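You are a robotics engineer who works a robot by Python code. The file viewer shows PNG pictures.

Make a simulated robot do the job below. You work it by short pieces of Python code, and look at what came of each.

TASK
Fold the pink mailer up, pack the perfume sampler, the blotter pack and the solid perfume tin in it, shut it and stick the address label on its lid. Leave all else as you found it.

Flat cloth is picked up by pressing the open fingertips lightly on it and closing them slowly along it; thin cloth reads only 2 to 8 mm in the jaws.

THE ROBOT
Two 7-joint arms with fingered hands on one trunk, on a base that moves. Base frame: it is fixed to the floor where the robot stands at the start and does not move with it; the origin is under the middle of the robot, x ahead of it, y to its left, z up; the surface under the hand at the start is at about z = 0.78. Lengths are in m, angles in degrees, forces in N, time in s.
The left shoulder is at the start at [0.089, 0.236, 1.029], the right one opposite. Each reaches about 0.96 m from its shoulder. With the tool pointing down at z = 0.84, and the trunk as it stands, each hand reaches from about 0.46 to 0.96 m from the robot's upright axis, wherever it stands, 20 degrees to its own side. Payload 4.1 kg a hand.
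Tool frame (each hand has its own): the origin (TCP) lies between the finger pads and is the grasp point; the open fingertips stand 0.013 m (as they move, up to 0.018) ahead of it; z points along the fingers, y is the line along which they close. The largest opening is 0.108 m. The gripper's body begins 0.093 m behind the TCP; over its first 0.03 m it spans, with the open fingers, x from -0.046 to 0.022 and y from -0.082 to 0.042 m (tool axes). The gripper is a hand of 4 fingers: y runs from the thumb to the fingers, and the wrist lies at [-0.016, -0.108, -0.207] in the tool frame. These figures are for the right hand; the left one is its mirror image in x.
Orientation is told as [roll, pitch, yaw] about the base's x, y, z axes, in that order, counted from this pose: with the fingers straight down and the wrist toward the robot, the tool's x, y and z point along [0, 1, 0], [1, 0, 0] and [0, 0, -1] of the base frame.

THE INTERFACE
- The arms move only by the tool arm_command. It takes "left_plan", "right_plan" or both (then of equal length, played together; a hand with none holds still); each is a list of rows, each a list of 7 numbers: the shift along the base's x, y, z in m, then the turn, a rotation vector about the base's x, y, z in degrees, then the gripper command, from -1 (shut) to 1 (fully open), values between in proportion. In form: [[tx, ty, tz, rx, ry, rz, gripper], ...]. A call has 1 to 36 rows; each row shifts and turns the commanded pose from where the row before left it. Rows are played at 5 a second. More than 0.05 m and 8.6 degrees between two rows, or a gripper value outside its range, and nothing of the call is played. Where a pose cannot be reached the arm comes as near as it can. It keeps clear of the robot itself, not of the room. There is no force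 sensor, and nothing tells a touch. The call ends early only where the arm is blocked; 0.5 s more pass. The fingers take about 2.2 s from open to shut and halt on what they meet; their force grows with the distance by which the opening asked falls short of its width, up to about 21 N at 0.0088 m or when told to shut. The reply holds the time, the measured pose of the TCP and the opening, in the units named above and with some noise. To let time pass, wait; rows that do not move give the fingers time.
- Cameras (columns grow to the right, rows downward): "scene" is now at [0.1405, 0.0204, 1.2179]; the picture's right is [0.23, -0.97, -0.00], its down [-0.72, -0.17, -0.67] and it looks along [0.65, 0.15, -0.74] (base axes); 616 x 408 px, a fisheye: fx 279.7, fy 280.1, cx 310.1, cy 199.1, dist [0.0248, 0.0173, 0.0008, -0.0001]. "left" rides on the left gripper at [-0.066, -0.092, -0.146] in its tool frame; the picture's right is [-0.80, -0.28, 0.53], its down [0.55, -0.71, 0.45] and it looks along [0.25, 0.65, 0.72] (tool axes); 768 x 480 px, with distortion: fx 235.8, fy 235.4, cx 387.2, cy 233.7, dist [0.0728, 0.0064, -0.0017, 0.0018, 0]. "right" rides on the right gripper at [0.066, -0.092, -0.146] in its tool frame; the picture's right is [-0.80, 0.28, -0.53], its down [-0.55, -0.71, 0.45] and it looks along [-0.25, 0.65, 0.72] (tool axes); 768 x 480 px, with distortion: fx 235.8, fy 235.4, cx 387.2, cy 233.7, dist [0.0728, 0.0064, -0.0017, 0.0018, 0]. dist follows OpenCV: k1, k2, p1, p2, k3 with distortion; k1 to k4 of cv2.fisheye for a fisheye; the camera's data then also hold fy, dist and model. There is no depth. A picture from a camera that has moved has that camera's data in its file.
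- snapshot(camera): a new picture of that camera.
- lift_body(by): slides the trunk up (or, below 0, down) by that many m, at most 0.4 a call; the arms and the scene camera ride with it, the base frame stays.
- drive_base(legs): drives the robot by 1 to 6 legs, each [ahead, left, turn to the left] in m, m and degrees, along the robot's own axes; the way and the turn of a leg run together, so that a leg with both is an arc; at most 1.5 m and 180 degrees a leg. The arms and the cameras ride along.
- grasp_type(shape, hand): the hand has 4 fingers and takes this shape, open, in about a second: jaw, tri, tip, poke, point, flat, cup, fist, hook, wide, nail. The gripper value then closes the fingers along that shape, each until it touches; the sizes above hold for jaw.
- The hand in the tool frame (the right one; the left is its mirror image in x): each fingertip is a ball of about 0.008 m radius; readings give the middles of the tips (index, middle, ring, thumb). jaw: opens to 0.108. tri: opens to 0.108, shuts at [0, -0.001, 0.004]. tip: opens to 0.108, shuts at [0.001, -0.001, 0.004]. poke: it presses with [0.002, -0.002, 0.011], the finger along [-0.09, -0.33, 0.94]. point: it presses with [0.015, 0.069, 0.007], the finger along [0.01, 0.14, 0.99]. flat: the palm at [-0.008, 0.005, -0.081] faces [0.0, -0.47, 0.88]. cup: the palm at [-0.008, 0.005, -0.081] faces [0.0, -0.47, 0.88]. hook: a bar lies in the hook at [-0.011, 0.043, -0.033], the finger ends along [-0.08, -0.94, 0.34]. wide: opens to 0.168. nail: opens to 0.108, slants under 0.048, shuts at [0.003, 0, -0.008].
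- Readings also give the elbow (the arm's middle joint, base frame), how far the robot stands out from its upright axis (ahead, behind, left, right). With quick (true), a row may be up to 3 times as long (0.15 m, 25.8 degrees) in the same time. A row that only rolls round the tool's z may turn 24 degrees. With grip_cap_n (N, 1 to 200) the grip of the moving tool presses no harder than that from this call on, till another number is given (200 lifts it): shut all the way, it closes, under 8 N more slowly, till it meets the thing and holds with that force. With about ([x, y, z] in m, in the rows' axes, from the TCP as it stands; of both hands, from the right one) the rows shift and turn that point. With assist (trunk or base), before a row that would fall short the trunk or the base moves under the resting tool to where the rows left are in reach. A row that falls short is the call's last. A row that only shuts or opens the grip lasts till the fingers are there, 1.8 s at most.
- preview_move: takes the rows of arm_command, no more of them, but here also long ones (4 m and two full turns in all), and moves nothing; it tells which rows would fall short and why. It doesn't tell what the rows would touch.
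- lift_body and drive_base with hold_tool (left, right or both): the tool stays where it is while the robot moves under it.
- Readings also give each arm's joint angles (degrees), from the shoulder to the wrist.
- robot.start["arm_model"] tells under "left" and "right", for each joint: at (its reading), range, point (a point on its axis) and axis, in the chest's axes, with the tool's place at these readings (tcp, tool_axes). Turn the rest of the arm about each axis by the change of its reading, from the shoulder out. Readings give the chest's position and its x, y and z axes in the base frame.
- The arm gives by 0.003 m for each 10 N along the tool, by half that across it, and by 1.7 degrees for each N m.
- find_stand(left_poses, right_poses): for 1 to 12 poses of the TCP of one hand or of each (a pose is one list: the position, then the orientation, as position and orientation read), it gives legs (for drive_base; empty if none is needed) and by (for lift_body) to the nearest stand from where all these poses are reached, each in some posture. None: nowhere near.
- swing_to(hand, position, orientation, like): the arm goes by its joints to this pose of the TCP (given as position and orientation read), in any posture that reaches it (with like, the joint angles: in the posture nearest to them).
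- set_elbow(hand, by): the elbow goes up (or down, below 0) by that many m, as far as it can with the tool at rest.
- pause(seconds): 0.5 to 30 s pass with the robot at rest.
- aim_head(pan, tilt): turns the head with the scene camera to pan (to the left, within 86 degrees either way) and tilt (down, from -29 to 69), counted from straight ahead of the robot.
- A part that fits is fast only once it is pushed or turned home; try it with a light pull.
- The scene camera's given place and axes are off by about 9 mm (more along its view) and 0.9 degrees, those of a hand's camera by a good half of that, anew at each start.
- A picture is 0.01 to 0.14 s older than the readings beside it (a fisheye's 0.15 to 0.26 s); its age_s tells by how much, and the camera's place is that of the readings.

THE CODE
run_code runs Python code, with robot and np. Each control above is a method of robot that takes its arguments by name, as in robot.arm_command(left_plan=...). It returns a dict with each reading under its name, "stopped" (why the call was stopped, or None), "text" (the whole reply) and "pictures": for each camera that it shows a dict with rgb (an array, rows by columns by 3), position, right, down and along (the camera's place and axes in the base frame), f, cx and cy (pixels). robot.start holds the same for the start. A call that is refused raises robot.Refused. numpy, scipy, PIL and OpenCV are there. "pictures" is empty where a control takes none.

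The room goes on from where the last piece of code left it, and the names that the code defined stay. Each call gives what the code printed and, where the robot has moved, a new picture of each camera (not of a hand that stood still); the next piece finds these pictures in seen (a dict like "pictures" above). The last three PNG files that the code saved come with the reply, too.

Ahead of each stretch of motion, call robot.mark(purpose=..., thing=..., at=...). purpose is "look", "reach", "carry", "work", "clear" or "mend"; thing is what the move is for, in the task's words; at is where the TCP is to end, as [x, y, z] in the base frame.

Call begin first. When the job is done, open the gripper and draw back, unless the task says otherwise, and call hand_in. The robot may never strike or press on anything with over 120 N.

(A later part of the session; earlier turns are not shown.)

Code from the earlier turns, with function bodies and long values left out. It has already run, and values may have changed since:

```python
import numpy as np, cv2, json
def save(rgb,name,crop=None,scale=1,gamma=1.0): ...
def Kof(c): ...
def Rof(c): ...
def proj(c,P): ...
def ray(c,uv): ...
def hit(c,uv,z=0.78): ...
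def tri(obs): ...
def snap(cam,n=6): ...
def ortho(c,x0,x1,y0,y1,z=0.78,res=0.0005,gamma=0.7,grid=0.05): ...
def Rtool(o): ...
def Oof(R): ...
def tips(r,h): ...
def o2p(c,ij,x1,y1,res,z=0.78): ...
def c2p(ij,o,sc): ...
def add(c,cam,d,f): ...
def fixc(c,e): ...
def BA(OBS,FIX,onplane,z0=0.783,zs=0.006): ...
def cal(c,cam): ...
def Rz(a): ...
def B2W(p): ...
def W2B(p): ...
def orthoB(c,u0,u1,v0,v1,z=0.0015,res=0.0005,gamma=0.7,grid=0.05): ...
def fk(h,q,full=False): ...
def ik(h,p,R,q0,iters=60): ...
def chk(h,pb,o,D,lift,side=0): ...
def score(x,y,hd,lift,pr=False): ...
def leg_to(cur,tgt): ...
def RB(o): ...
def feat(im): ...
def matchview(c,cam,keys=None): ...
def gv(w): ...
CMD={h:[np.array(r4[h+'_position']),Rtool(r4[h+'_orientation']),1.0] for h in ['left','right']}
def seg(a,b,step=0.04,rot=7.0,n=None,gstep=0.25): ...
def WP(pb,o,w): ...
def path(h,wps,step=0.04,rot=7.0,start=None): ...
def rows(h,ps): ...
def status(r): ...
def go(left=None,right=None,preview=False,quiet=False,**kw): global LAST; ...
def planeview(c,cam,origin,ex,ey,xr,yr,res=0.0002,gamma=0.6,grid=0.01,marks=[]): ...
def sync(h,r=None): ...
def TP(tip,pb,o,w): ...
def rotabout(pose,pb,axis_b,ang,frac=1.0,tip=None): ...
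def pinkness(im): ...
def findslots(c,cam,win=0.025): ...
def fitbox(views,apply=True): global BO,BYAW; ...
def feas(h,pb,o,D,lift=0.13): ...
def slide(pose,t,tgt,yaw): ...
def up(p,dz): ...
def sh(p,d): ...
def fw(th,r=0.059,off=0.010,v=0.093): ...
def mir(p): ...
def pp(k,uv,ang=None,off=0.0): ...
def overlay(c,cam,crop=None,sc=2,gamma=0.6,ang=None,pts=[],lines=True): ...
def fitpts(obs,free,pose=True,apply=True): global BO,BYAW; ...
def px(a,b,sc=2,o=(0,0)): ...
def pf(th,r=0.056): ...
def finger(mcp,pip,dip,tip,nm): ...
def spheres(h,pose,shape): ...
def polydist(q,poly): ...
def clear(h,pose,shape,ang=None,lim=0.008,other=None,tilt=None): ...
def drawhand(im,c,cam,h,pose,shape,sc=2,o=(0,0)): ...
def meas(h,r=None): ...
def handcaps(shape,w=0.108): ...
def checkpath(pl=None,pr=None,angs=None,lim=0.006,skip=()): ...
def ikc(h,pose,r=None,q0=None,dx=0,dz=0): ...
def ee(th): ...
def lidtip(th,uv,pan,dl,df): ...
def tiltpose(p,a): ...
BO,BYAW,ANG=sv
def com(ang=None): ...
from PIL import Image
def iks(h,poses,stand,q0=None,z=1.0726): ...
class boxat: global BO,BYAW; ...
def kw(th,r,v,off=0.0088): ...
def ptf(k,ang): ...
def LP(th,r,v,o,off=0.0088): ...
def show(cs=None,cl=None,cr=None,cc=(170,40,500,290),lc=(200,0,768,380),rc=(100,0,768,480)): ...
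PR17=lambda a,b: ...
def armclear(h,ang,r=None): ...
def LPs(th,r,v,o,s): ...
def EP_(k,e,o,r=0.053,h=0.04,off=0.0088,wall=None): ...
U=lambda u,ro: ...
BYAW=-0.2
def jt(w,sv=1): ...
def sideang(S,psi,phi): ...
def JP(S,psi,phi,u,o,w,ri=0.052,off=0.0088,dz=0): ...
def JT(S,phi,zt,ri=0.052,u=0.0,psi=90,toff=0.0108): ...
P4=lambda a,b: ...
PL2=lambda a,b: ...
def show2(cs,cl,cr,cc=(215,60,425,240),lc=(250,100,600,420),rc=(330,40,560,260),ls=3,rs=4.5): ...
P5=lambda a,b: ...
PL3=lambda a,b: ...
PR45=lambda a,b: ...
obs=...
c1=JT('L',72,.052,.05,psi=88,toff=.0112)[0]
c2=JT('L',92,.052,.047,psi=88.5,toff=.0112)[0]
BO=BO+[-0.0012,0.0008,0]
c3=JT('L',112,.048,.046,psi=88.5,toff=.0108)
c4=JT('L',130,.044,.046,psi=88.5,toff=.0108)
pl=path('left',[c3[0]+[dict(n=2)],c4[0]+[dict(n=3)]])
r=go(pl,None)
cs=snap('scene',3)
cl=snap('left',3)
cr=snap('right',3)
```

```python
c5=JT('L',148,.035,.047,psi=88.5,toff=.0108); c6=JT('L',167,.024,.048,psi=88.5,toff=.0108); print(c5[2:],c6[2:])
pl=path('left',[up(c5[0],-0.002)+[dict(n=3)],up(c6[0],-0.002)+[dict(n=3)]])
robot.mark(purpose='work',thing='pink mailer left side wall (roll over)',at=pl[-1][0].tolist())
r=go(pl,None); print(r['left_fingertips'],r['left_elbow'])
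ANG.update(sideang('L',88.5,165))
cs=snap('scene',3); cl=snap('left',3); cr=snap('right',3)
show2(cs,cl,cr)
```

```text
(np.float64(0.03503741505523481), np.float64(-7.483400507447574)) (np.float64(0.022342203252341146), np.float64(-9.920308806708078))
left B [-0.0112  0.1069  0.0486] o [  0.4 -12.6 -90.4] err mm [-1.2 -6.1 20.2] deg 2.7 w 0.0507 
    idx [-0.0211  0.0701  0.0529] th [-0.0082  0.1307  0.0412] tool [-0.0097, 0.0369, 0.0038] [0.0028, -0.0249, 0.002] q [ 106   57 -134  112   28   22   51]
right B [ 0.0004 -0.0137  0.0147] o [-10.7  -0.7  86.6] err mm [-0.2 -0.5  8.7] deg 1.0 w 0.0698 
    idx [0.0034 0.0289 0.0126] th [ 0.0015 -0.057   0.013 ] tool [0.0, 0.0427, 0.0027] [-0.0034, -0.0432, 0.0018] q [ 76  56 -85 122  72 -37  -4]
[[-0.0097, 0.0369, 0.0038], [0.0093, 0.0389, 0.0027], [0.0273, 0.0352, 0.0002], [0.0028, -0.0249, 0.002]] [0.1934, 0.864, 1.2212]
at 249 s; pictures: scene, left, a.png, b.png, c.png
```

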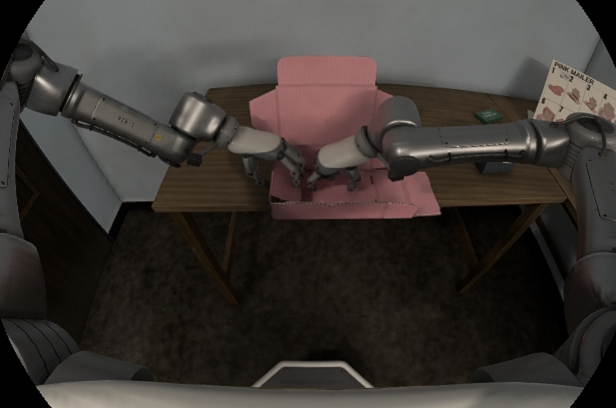

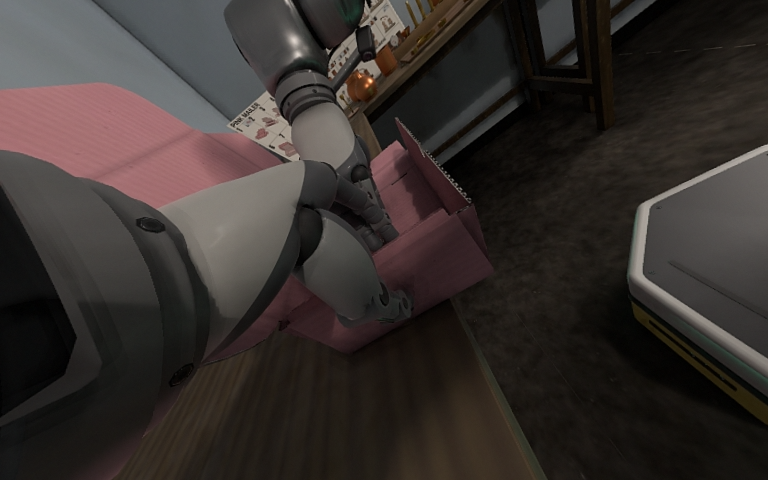

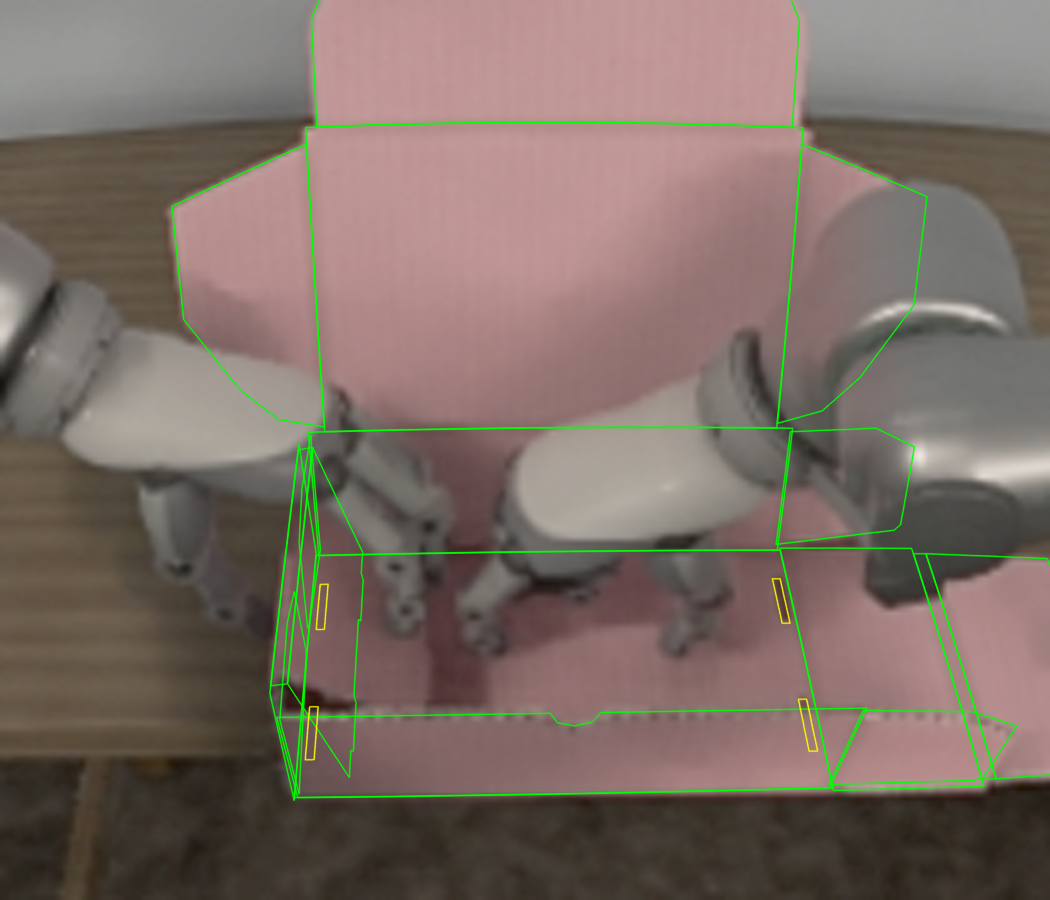

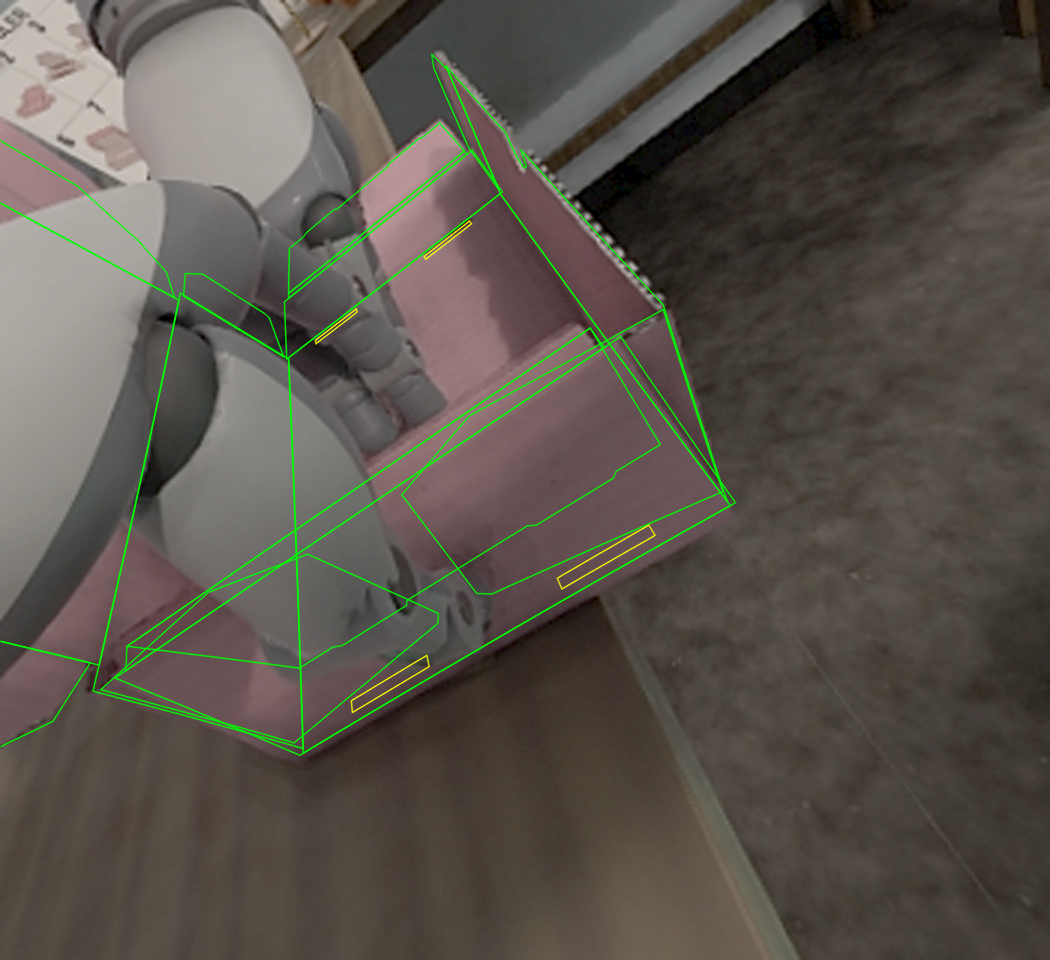

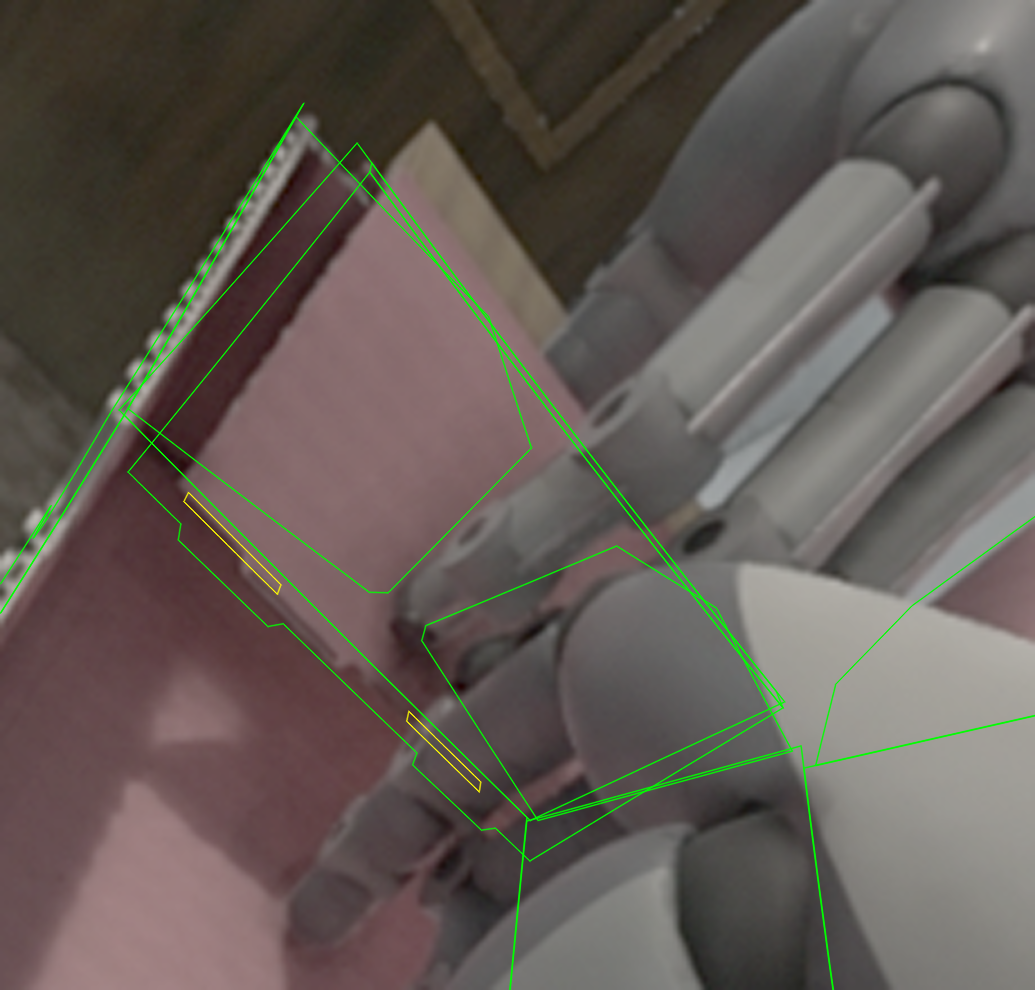

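```python
cl=snap('left',6); cr=snap('right',6); cs=snap('scene',4)
a=cv2.resize((255*(cl['rgb'][170:290,410:510]/255.)**0.5).astype(np.uint8),None,fx=7,fy=7,interpolation=cv2.INTER_CUBIC)
b=cv2.resize((255*(cl['rgb'][260:380,255:355]/255.)**0.5).astype(np.uint8),None,fx=7,fy=7,interpolation=cv2.INTER_CUBIC)
Image.fromarray(np.hstack([b,a])).save('a.png')
save(cr['rgb'],'c.png',crop=(350,50,470,200),scale=7,gamma=0.45)
save(cs['rgb'],'b.png',crop=(255,130,335,225),scale=10,gamma=0.6)
```

```text
at 254 s; pictures: a.png, c.png, b.png
```

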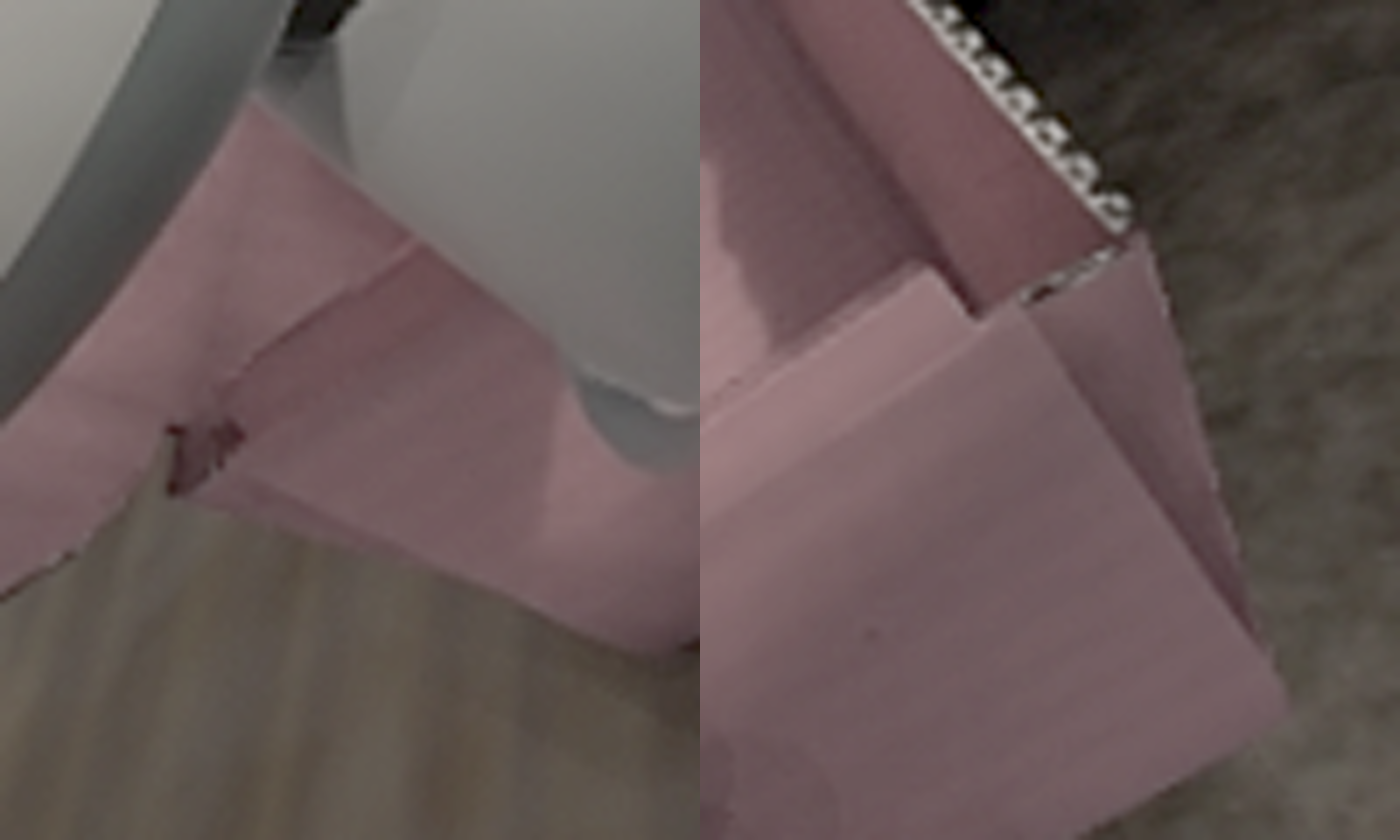

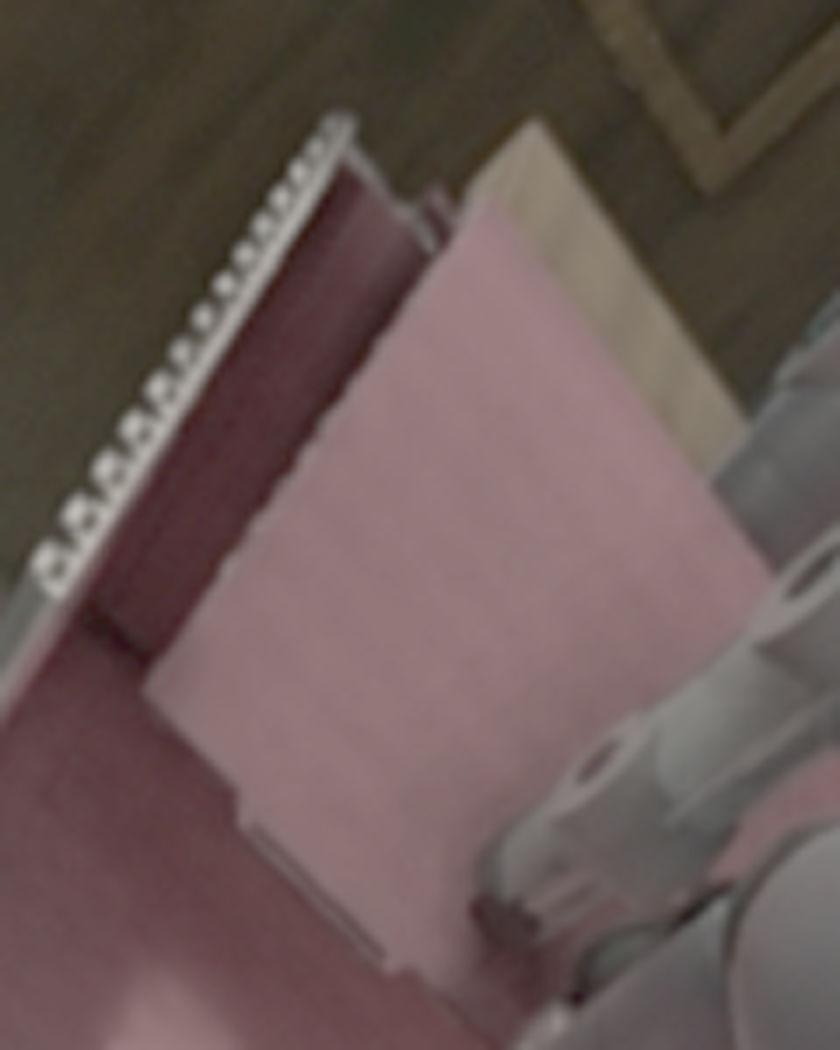

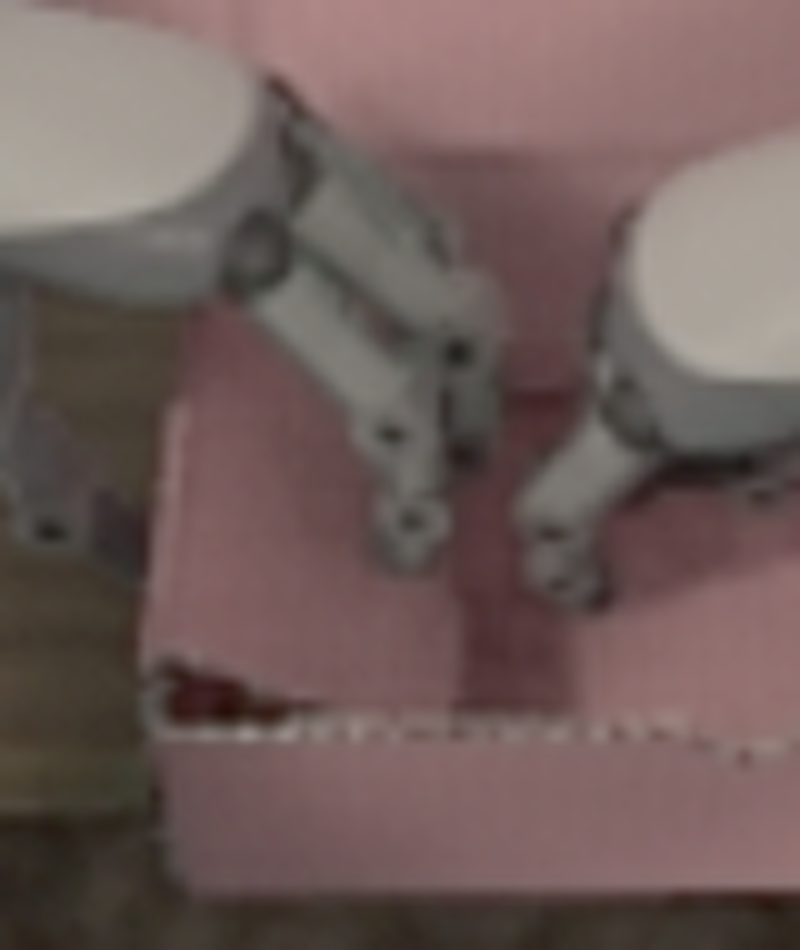

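```python
ANG.update(sL=35,iL=90,oL=90,F=83,K=80)
show2(cs,cl,cr)
r0=robot.preview_move(left_plan=[[0,0,0,0,0,0,CMD['left'][2]]]); print(r0['text'][:900])
```

```text
every row is in reach
left fingertips at the last pose, as now bent (base frame): [[0.334, 0.477, 0.811], [0.352, 0.475, 0.812], [0.37, 0.48, 0.814], [0.345, 0.539, 0.802]]
at 256 s; pictures: scene, a.png, b.png, c.png
```

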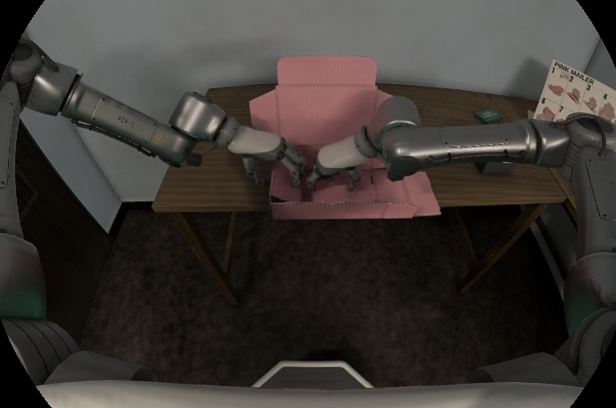

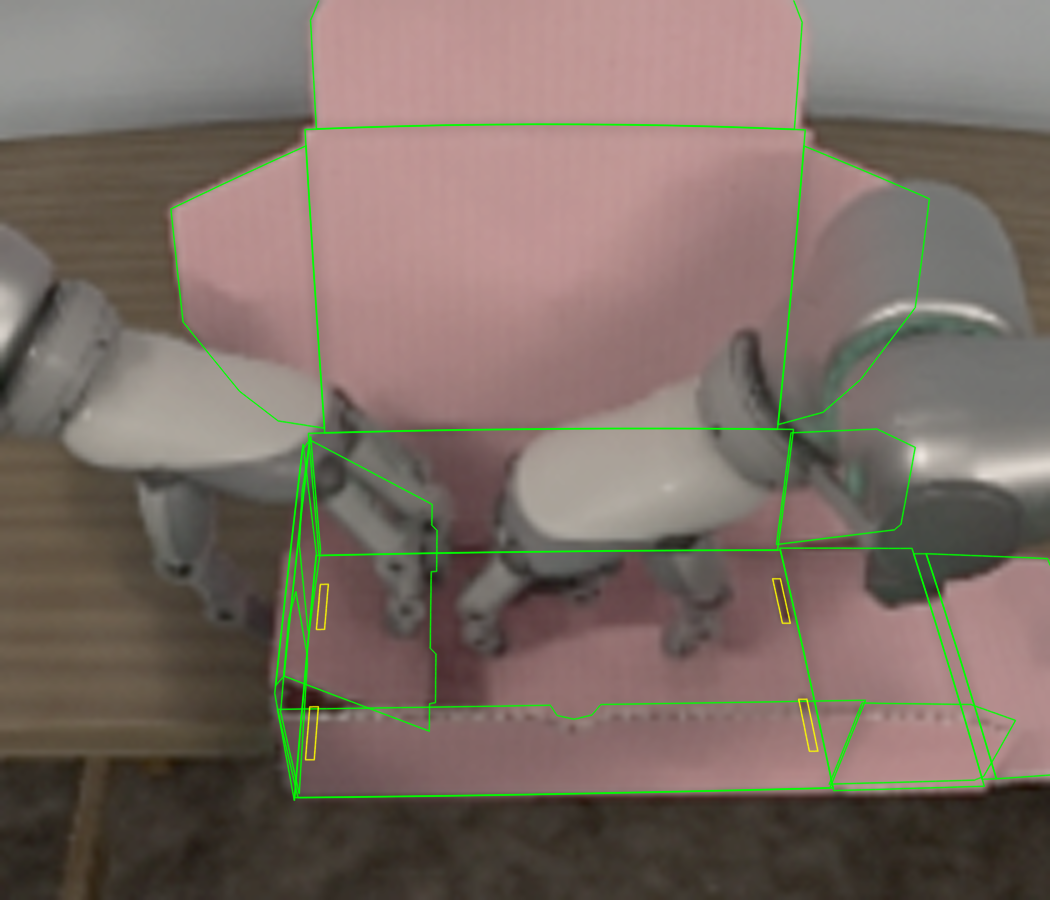

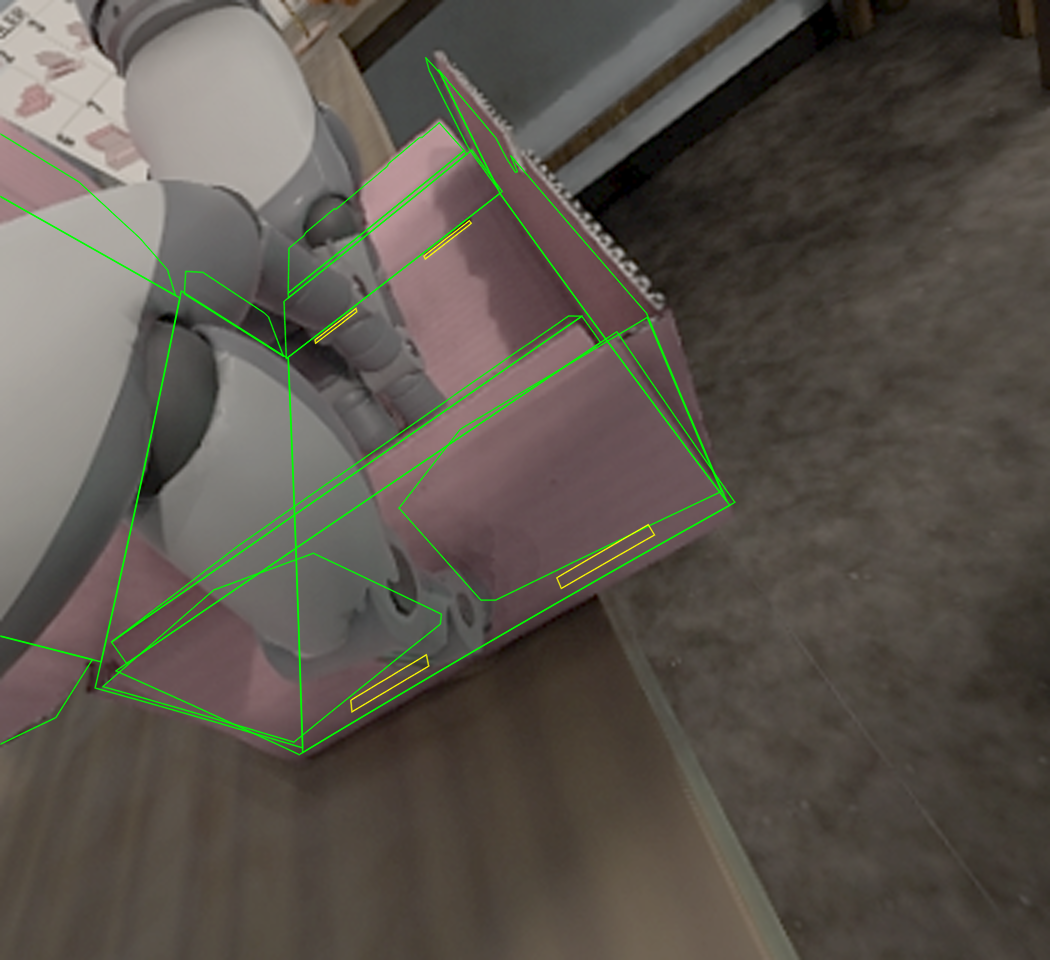

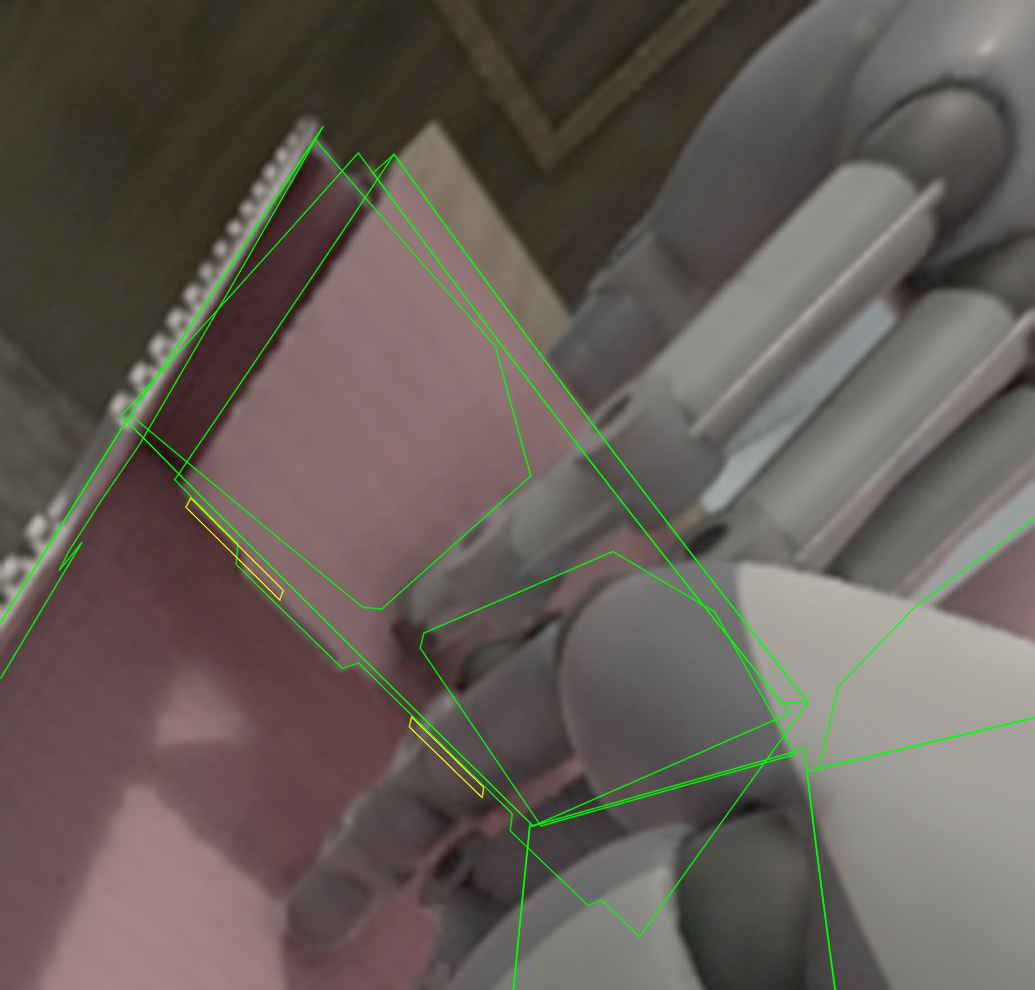

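```python
def JF(which,p,o,w,sv=1):
    y=w/2+0.0075; t={'i':(-0.009*sv,y,0.004),'m':(0.010*sv,y,0.004),'r':(0.027*sv,y,0.0)}[which]
    return TP(np.array(t),(p[0],p[1]*sv,p[2]),(o[0]*sv,o[1],o[2]*sv),w)
ANG.update(F=80,K=79.5)
rest=dict(ANG); rest.update(oL=58,sL=18,iL=58,eFL=86,eKL=88)
g1=JT('L',112,.05,.05,psi=86,toff=.011)[0]; g2=JT('L',92,.05,.05,psi=72,toff=.011)[0]
g3=JF('m',(-0.01,0.145,0.122),(0,-33,-88),.055)
g4=JF('m',(-0.07,0.185,0.10),(5,-30,-83),.045)
g5=JF('r',(-0.112,0.15,0.065),(10,-27,-80),.04); g6=JF('r',(-0.106,0.105,0.056),(12,-25,-80),.04); g7=JF('r',(-0.0835,0.105,0.056),(12,-25,-80),.04)
g8=JF('r',(-0.104,0.115,0.06),(10,-26,-81),.04); g9=JF('r',(-0.10,0.19,0.085),(5,-28,-85),.04)
h1=JF('i',(0.06,0.2,0.085),(-6,-28,-95),.04); h2=JF('i',(0.112,0.17,0.068),(-12,-27,-99),.04); h3=JF('i',(0.108,0.105,0.056),(-15,-25,-100),.04); h4=JF('i',(0.0835,0.105,0.056),(-13,-25,-100),.04)
pl=path('left',[g1+[dict(n=3)],g2+[dict(n=2)],g3+[dict(n=3)],g4,g5,g6,g7+[dict(n=2)]])
print(len(pl)); checkpath(pl[5:],None,[rest],lim=0.006,skip=('base:i3','base:t2','TABLE:i3','TABLE:t2','base:i2','TABLE:i2'))
pl2=path('left',[g8,g9,h1,h2,h3,h4+[dict(n=2)]],start=g7); print('--')
checkpath(pl2,None,[dict(rest,F=86)],lim=0.006,skip=('base:i3','base:t2','TABLE:i3','TABLE:t2','base:i2','TABLE:i2'))
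go(pl+pl2,None,preview=True);
```

```text
17
0 L {'iL:i3': -8, 'iL:m3': -8, 'iL:r3': -8, 'iL:i2': -6, 'iL:m2': -5, 'oL:t2': -2, 'sL:t2': -2, 'iL:r2': -1, 'iL:t2': 2} R {}
1 L {'iL:i3': -1, 'iL:m3': 0, 'iL:r3': 4} R {}
10 L {'F:r3': -1, 'F:r2': -1, 'eFL:r3': 3, 'eFL:r2': 3} R {}
11 L {'F:r3': -6, 'F:r2': -6, 'eFL:r2': -1, 'eFL:r3': 0, 'F:m2': 5, 'F:m3': 5} R {}
--
14 L {'K:i3': 0, 'K:i2': 0, 'lid:i2': 0, 'fL:i2': 0, 'fL:i1': 0, 'lid:i3': 1, 'lid:i1': 1, 'fL:i3': 1, 'eKL:i2': 5, 'eKL:i3': 6} R {}
15 L {'fL:i1': -11, 'fL:i2': -9, 'K:i2': -7, 'lid:i2': -7, 'K:i3': -6, 'lid:i3': -6, 'lid:i1': -6, 'fL:palm': -4, 'fL:i3': -3, 'eKL:i2': 0, 'eKL:i3': 1} R {}
33 rows; every row is in reach
left fingertips at the last pose, as now bent (base frame): [[0.435, 0.497, 0.84], [0.452, 0.491, 0.838], [0.47, 0.491, 0.836], [0.456, 0.551, 0.813]]
at 258 s; pictures: scene
```

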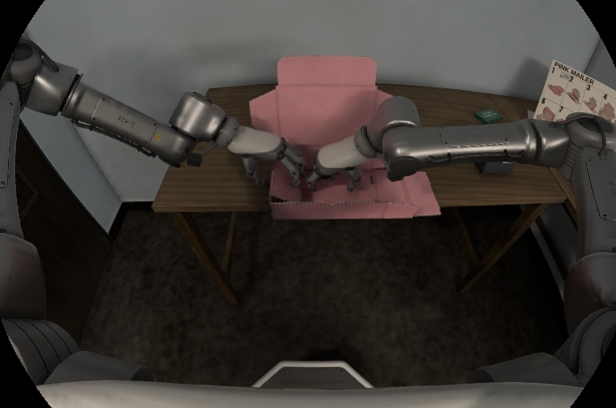

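```python
import inspect, time
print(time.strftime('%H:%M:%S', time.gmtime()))
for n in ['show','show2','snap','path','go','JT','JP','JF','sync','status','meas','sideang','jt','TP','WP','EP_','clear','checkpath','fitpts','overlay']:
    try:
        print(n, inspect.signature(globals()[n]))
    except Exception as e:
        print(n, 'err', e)
print(np.round(np.array(pl),4))
print(ANG)
```

```text
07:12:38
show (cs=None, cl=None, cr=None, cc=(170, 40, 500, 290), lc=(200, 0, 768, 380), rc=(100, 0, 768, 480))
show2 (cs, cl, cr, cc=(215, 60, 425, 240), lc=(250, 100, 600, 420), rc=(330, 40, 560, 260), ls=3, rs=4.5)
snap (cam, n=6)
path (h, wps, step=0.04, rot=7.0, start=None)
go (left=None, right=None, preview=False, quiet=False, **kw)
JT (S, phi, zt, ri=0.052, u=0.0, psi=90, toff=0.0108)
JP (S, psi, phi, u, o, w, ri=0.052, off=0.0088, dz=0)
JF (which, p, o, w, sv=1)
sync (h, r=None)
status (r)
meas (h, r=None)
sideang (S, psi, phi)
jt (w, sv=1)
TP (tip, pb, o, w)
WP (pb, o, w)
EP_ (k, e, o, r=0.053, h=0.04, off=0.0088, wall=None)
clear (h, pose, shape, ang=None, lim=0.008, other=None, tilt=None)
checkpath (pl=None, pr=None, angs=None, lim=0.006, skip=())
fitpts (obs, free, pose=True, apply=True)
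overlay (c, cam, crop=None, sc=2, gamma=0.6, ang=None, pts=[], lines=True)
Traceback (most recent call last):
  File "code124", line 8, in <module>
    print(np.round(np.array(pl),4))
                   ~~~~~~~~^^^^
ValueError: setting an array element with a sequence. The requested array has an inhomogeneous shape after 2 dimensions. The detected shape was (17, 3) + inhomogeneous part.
at 258 s; pictures: none, as the robot has not moved
```

```python
def pr_(pl):
    for r in pl:
        p,R,g = r[0],r[1],r[2]
        try:
            print(np.round(W2B(p),4), np.round(Oof(R),1), round(g,3))
        except Exception as e:
            print(r, e)
pr_(pl); print(); pr_(pl2)
print(ANG)
cs=snap('scene'); cl=snap('left'); cr=snap('right')
show(cs,cl,cr)
for n in ['g1','g2','g3','g4','g5','g6','g7','g8','g9','h1','h2','h3','h4']:
    w=globals()[n]
    print(n, np.round(W2B(w[0]),4), w[1] if np.size(w[1])==3 else np.round(Oof(w[1]),1), w[2:])
```

```text
[-0.01    0.1095  0.04  ] [  0.  -12.7 -90.2] -0.396
[-0.01    0.1059  0.0516] [  0.  -15.4 -90.2] -0.205
[-0.01    0.1024  0.0632] [  0.  -18.2 -90.2] -0.015
[-0.01    0.112   0.0686] [  0.  -32.  -90.2] 0.043
[-0.01    0.1216  0.0739] [  0.  -45.9 -90.2] 0.101
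[-0.0137  0.1398  0.0847] [ -0.1 -41.6 -89.5] 0.074
[-0.0174  0.158   0.0955] [ -0.1 -37.3 -88.8] 0.046
[-0.0211  0.1762  0.1063] [  0.  -33.  -88.2] 0.019
[-0.0523  0.1936  0.097 ] [  2.5 -31.5 -85.7] -0.074
[-0.0836  0.2111  0.0877] [  5.  -30.  -83.2] -0.167
[-0.1031  0.1965  0.0746] [  6.7 -29.  -82.2] -0.198
[-0.1226  0.182   0.0615] [  8.3 -28.  -81.2] -0.228
[-0.1421  0.1674  0.0483] [ 10.  -27.  -80.2] -0.259
[-0.139   0.145   0.0438] [ 11.  -26.  -80.2] -0.259
[-0.1359  0.1226  0.0393] [ 12.  -25.  -80.2] -0.259
[-0.1247  0.1226  0.0393] [ 12.  -25.  -80.2] -0.259
[-0.1134  0.1226  0.0393] [ 12.  -25.  -80.2] -0.259

[-0.1338  0.1332  0.0437] [ 10.  -26.  -81.2] -0.259
[-0.1321  0.1591  0.0525] [  8.3 -26.6 -82.5] -0.259
[-0.1305  0.1849  0.0613] [  6.7 -27.3 -83.8] -0.259
[-0.1288  0.2107  0.07  ] [  5.  -28.  -85.2] -0.259
[-0.0954  0.2131  0.0708] [  3.2 -27.9 -86.8] -0.259
[-0.062   0.2154  0.0716] [  1.3 -27.8 -88.5] -0.259
[-0.0286  0.2178  0.0724] [ -0.5 -27.8 -90.2] -0.259
[0.0048 0.2201 0.0732] [ -2.3 -27.8 -91.8] -0.259
[0.0382 0.2225 0.074 ] [ -4.2 -27.9 -93.5] -0.259
[0.0716 0.2248 0.0748] [ -6.  -28.  -95.2] -0.259
[0.0985 0.2092 0.0661] [ -9.  -27.5 -97.2] -0.259
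[0.1255 0.1936 0.0573] [-12.  -27.  -99.2] -0.259
[0.1238 0.1611 0.0516] [-13.5 -26.  -99.7] -0.259
[0.122  0.1285 0.0458] [ -15.   -25.  -100.2] -0.259
[0.1098 0.1286 0.0459] [ -14.   -25.  -100.2] -0.259
[0.0975 0.1286 0.0461] [ -13.   -25.  -100.2] -0.259
{'base': 0.0, 'F': 80, 'K': 79.5, 'lid': -3, 'T': 0.0, 'eFL': 90, 'eKL': 90, 'oL': 90, 'sL': 35, 'iL': 90, 'fL': np.float64(13.391257007193053), 'eFR': 0.0, 'eKR': -12, 'oR': 0.0, 'sR': 0.0, 'iR': 0.0, 'fR': 0.0, 'tilt': 0.0, 'rock': 0}
g1 [-0.01    0.1024  0.0632] [  0.  -18.2 -90.2] [-0.01468274540689496]
g2 [-0.01    0.1216  0.0739] [  0.  -45.9 -90.2] [0.10148868173462833]
g3 [-0.0211  0.1762  0.1063] [  0.  -33.  -88.2] [0.0185185185185186]
g4 [-0.0836  0.2111  0.0877] [  5.  -30.  -83.2] [-0.16666666666666674]
g5 [-0.1421  0.1674  0.0483] [ 10.  -27.  -80.2] [-0.2592592592592592]
g6 [-0.1359  0.1226  0.0393] [ 12.  -25.  -80.2] [-0.2592592592592592]
g7 [-0.1134  0.1226  0.0393] [ 12.  -25.  -80.2] [-0.2592592592592592]
g8 [-0.1338  0.1332  0.0437] [ 10.  -26.  -81.2] [-0.2592592592592592]
g9 [-0.1288  0.2107  0.07  ] [  5.  -28.  -85.2] [-0.2592592592592592]
h1 [0.0716 0.2248 0.0748] [ -6.  -28.  -95.2] [-0.2592592592592592]
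h2 [0.1255 0.1936 0.0573] [-12.  -27.  -99.2] [-0.2592592592592592]
h3 [0.122  0.1285 0.0458] [ -15.   -25.  -100.2] [-0.2592592592592592]
h4 [0.0975 0.1286 0.0461] [ -13.   -25.  -100.2] [-0.2592592592592592]
at 263 s; pictures: a.png, b.png, c.png
```

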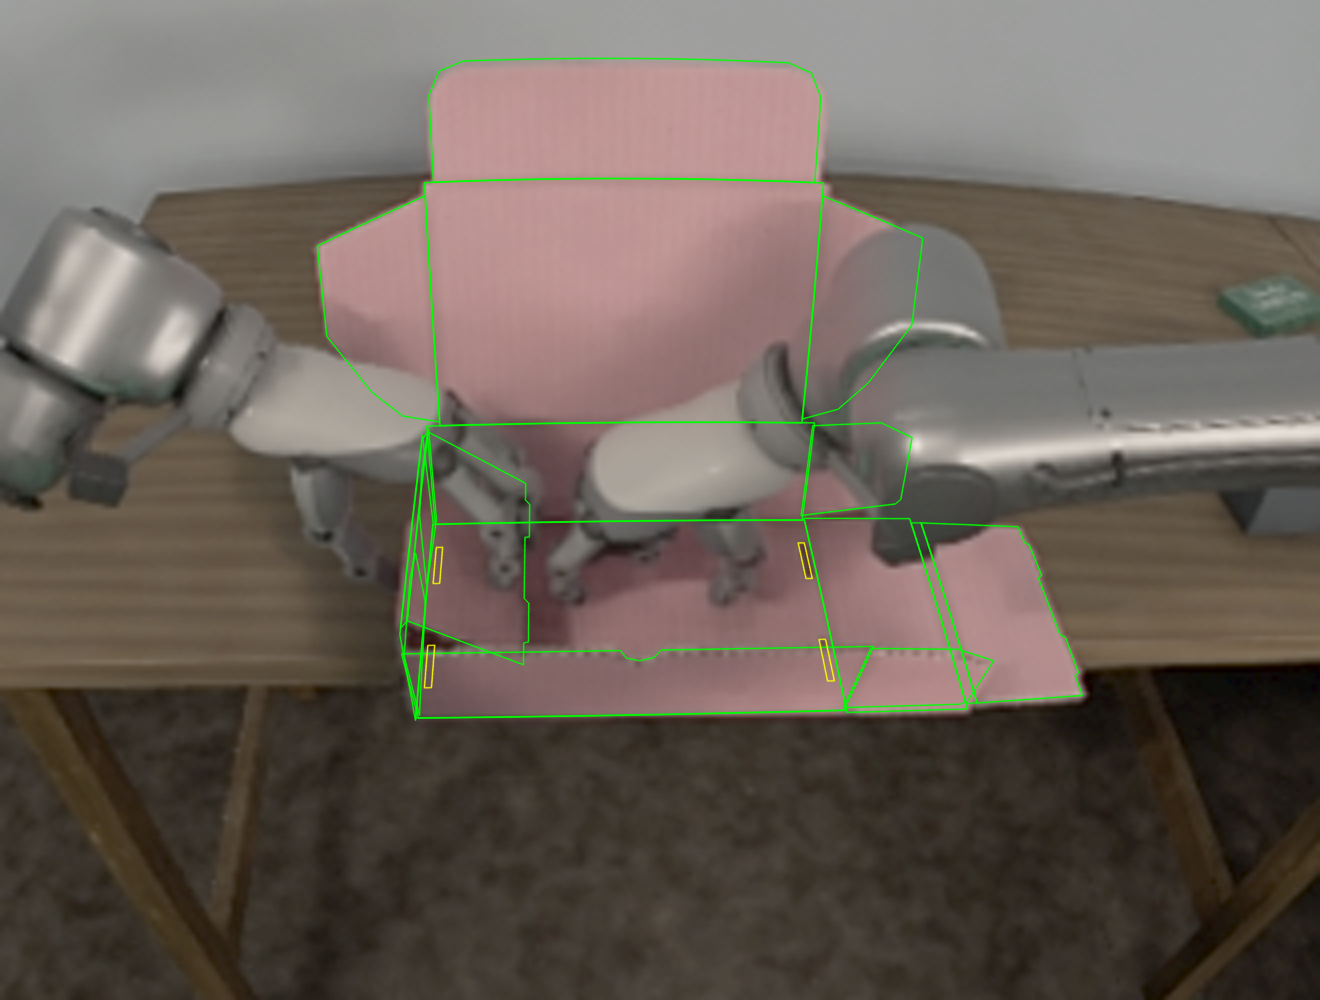

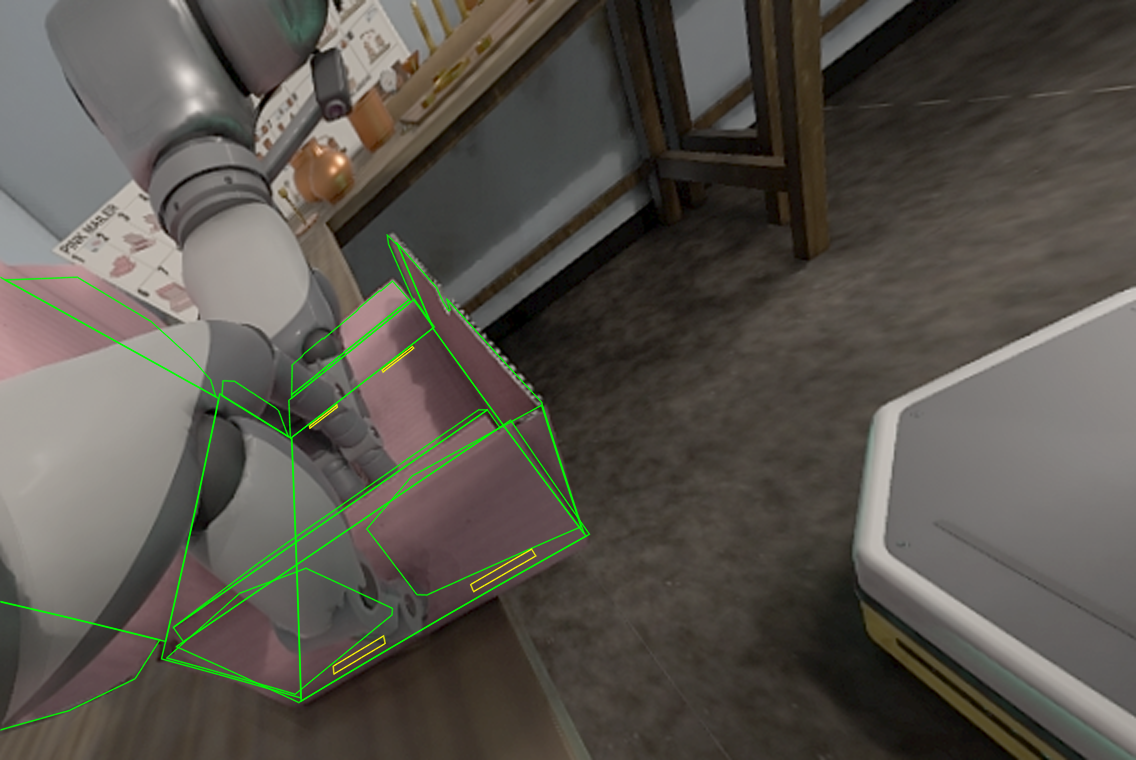

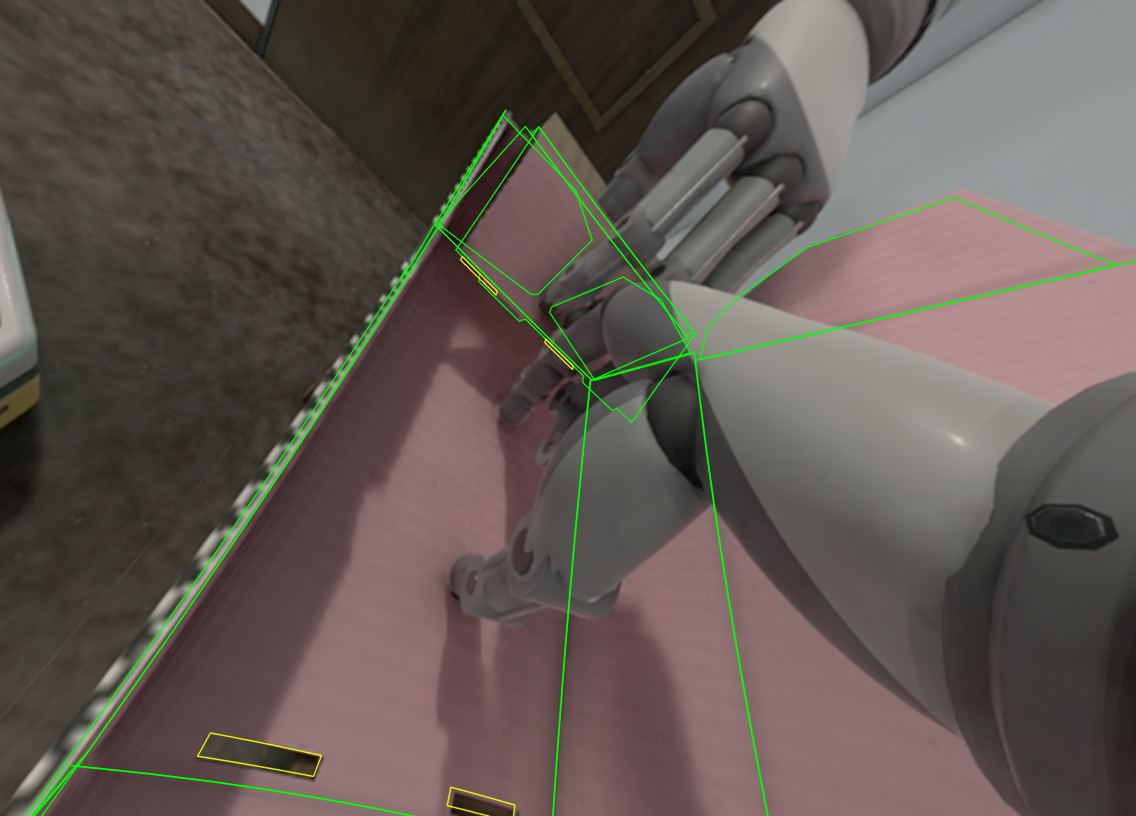

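```python
robot.mark(purpose='mend', thing='front wall of the pink mailer', at=[float(x) for x in pl[14][0]])
r=go(left=pl[:15])
status(r)
cs=snap('scene',3); cl=snap('left',3); cr=snap('right',3)
show(cs,cl,cr)
```

```text
Traceback (most recent call last):
  File "code126", line 2, in <module>
    r=go(left=pl[:15])
  File "code13", line 38, in go
    r=robot.arm_command(**{h+'_plan':rows(h,p[i:i+36]) for h,p in P.items()},**kw)
Refused: row 4 steps farther than a row can; nothing moved
at 263 s; pictures: scene
```

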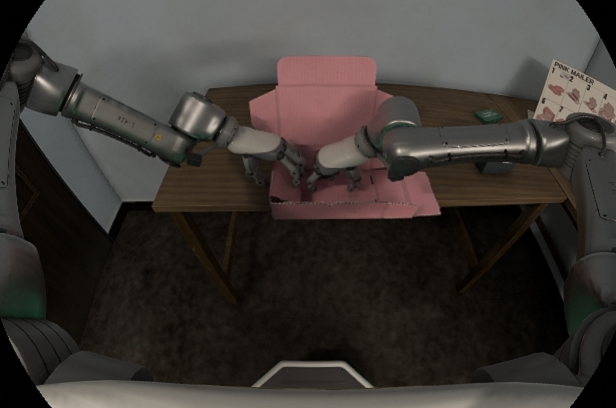

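```python
print(np.round(W2B(CMD['left'][0]),4), Oof(CMD['left'][1]), CMD['left'][2])
print(g1)
pl=path('left',[g1[:3],g2[:3],g3[:3],g4[:3],g5[:3],g6[:3]],step=0.04,rot=7.5)
pr_(pl)
r=go(left=pl,preview=True)
```

```text
[-0.01    0.113   0.0284] [  0.      -9.9203 -90.1625] -0.5862554953270158
[array([0.3441, 0.5034, 0.8432]), array([[ 1.    , -0.0027, -0.0009],
       [-0.0028, -0.95  , -0.3123],
       [ 0.    ,  0.3123, -0.95  ]]), -0.01468274540689496]
[-0.01    0.1095  0.04  ] [  0.  -12.7 -90.2] -0.396
[-0.01    0.1059  0.0516] [  0.  -15.4 -90.2] -0.205
[-0.01    0.1024  0.0632] [  0.  -18.2 -90.2] -0.015
[-0.01    0.1072  0.0659] [ -0.  -25.1 -90.2] 0.014
[-0.01    0.112   0.0686] [  0.  -32.  -90.2] 0.043
[-0.01    0.1168  0.0713] [  0.  -39.  -90.2] 0.072
[-0.01    0.1216  0.0739] [  0.  -45.9 -90.2] 0.101
[-0.0155  0.1489  0.0901] [ -0.1 -39.4 -89.1] 0.06
[-0.0211  0.1762  0.1063] [  0.  -33.  -88.2] 0.019
[-0.0523  0.1936  0.097 ] [  2.5 -31.5 -85.7] -0.074
[-0.0836  0.2111  0.0877] [  5.  -30.  -83.2] -0.167
[-0.1031  0.1965  0.0746] [  6.7 -29.  -82.2] -0.198
[-0.1226  0.182   0.0615] [  8.3 -28.  -81.2] -0.228
[-0.1421  0.1674  0.0483] [ 10.  -27.  -80.2] -0.259
[-0.139   0.145   0.0438] [ 11.  -26.  -80.2] -0.259
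[-0.1359  0.1226  0.0393] [ 12.  -25.  -80.2] -0.259
16 rows; every row is in reach
left fingertips at the last pose, as now bent (base frame): [[0.215, 0.487, 0.83], [0.233, 0.491, 0.835], [0.248, 0.5, 0.839], [0.216, 0.546, 0.807]]
at 265 s; pictures: scene
```

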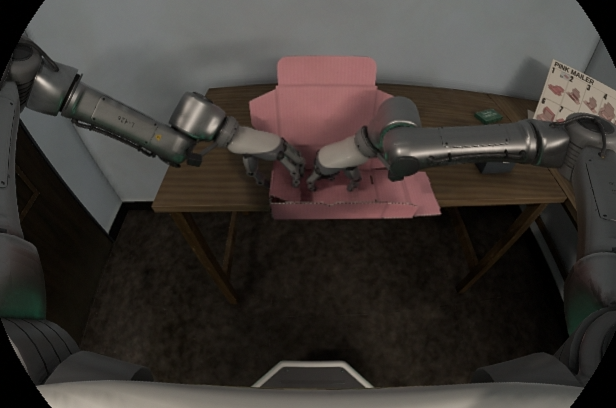

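```python
robot.mark(purpose='mend', thing='front wall of the pink mailer', at=[float(x) for x in pl[-1][0]])
r=go(left=pl)
status(r)
cs=snap('scene',3); cl=snap('left',3); cr=snap('right',3)
show(cs,cl,cr)
```

```text
left B [-0.137   0.122   0.0398] o [ 12.  -24.7 -80. ] err mm [-1.1 -0.6  0.5] deg 0.3 w 0.0404 
    idx [-0.1395  0.0937  0.047 ] th [-0.1384  0.1467  0.0261] tool [-0.0082, 0.028, 0.0033] [0.0024, -0.028, 0.0028] q [ 47  76 -81 144   8 -18  42]
right B [ 0.0015 -0.0129  0.0155] o [-10.6  -0.6  86.6] err mm [0.9 0.3 9.5] deg 0.9 w 0.0699 
    idx [0.0047 0.0299 0.013 ] th [ 0.0026 -0.0562  0.0139] tool [-0.0001, 0.0429, 0.003] [-0.0034, -0.0432, 0.0018] q [ 76  56 -85 122  72 -37  -3]
left B [-0.137   0.122   0.0398] o [ 12.  -24.7 -80. ] err mm [-1.1 -0.6  0.5] deg 0.3 w 0.0404 
    idx [-0.1395  0.0937  0.047 ] th [-0.1384  0.1467  0.0261] tool [-0.0082, 0.028, 0.0033] [0.0024, -0.028, 0.0028] q [ 47  76 -81 144   8 -18  42]
right B [ 0.0015 -0.0129  0.0155] o [-10.6  -0.6  86.6] err mm [0.9 0.3 9.5] deg 0.9 w 0.0699 
    idx [0.0047 0.0299 0.013 ] th [ 0.0026 -0.0562  0.0139] tool [-0.0001, 0.0429, 0.003] [-0.0034, -0.0432, 0.0018] q [ 76  56 -85 122  72 -37  -3]
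at 269 s; pictures: scene, left, a.png, b.png, c.png
```

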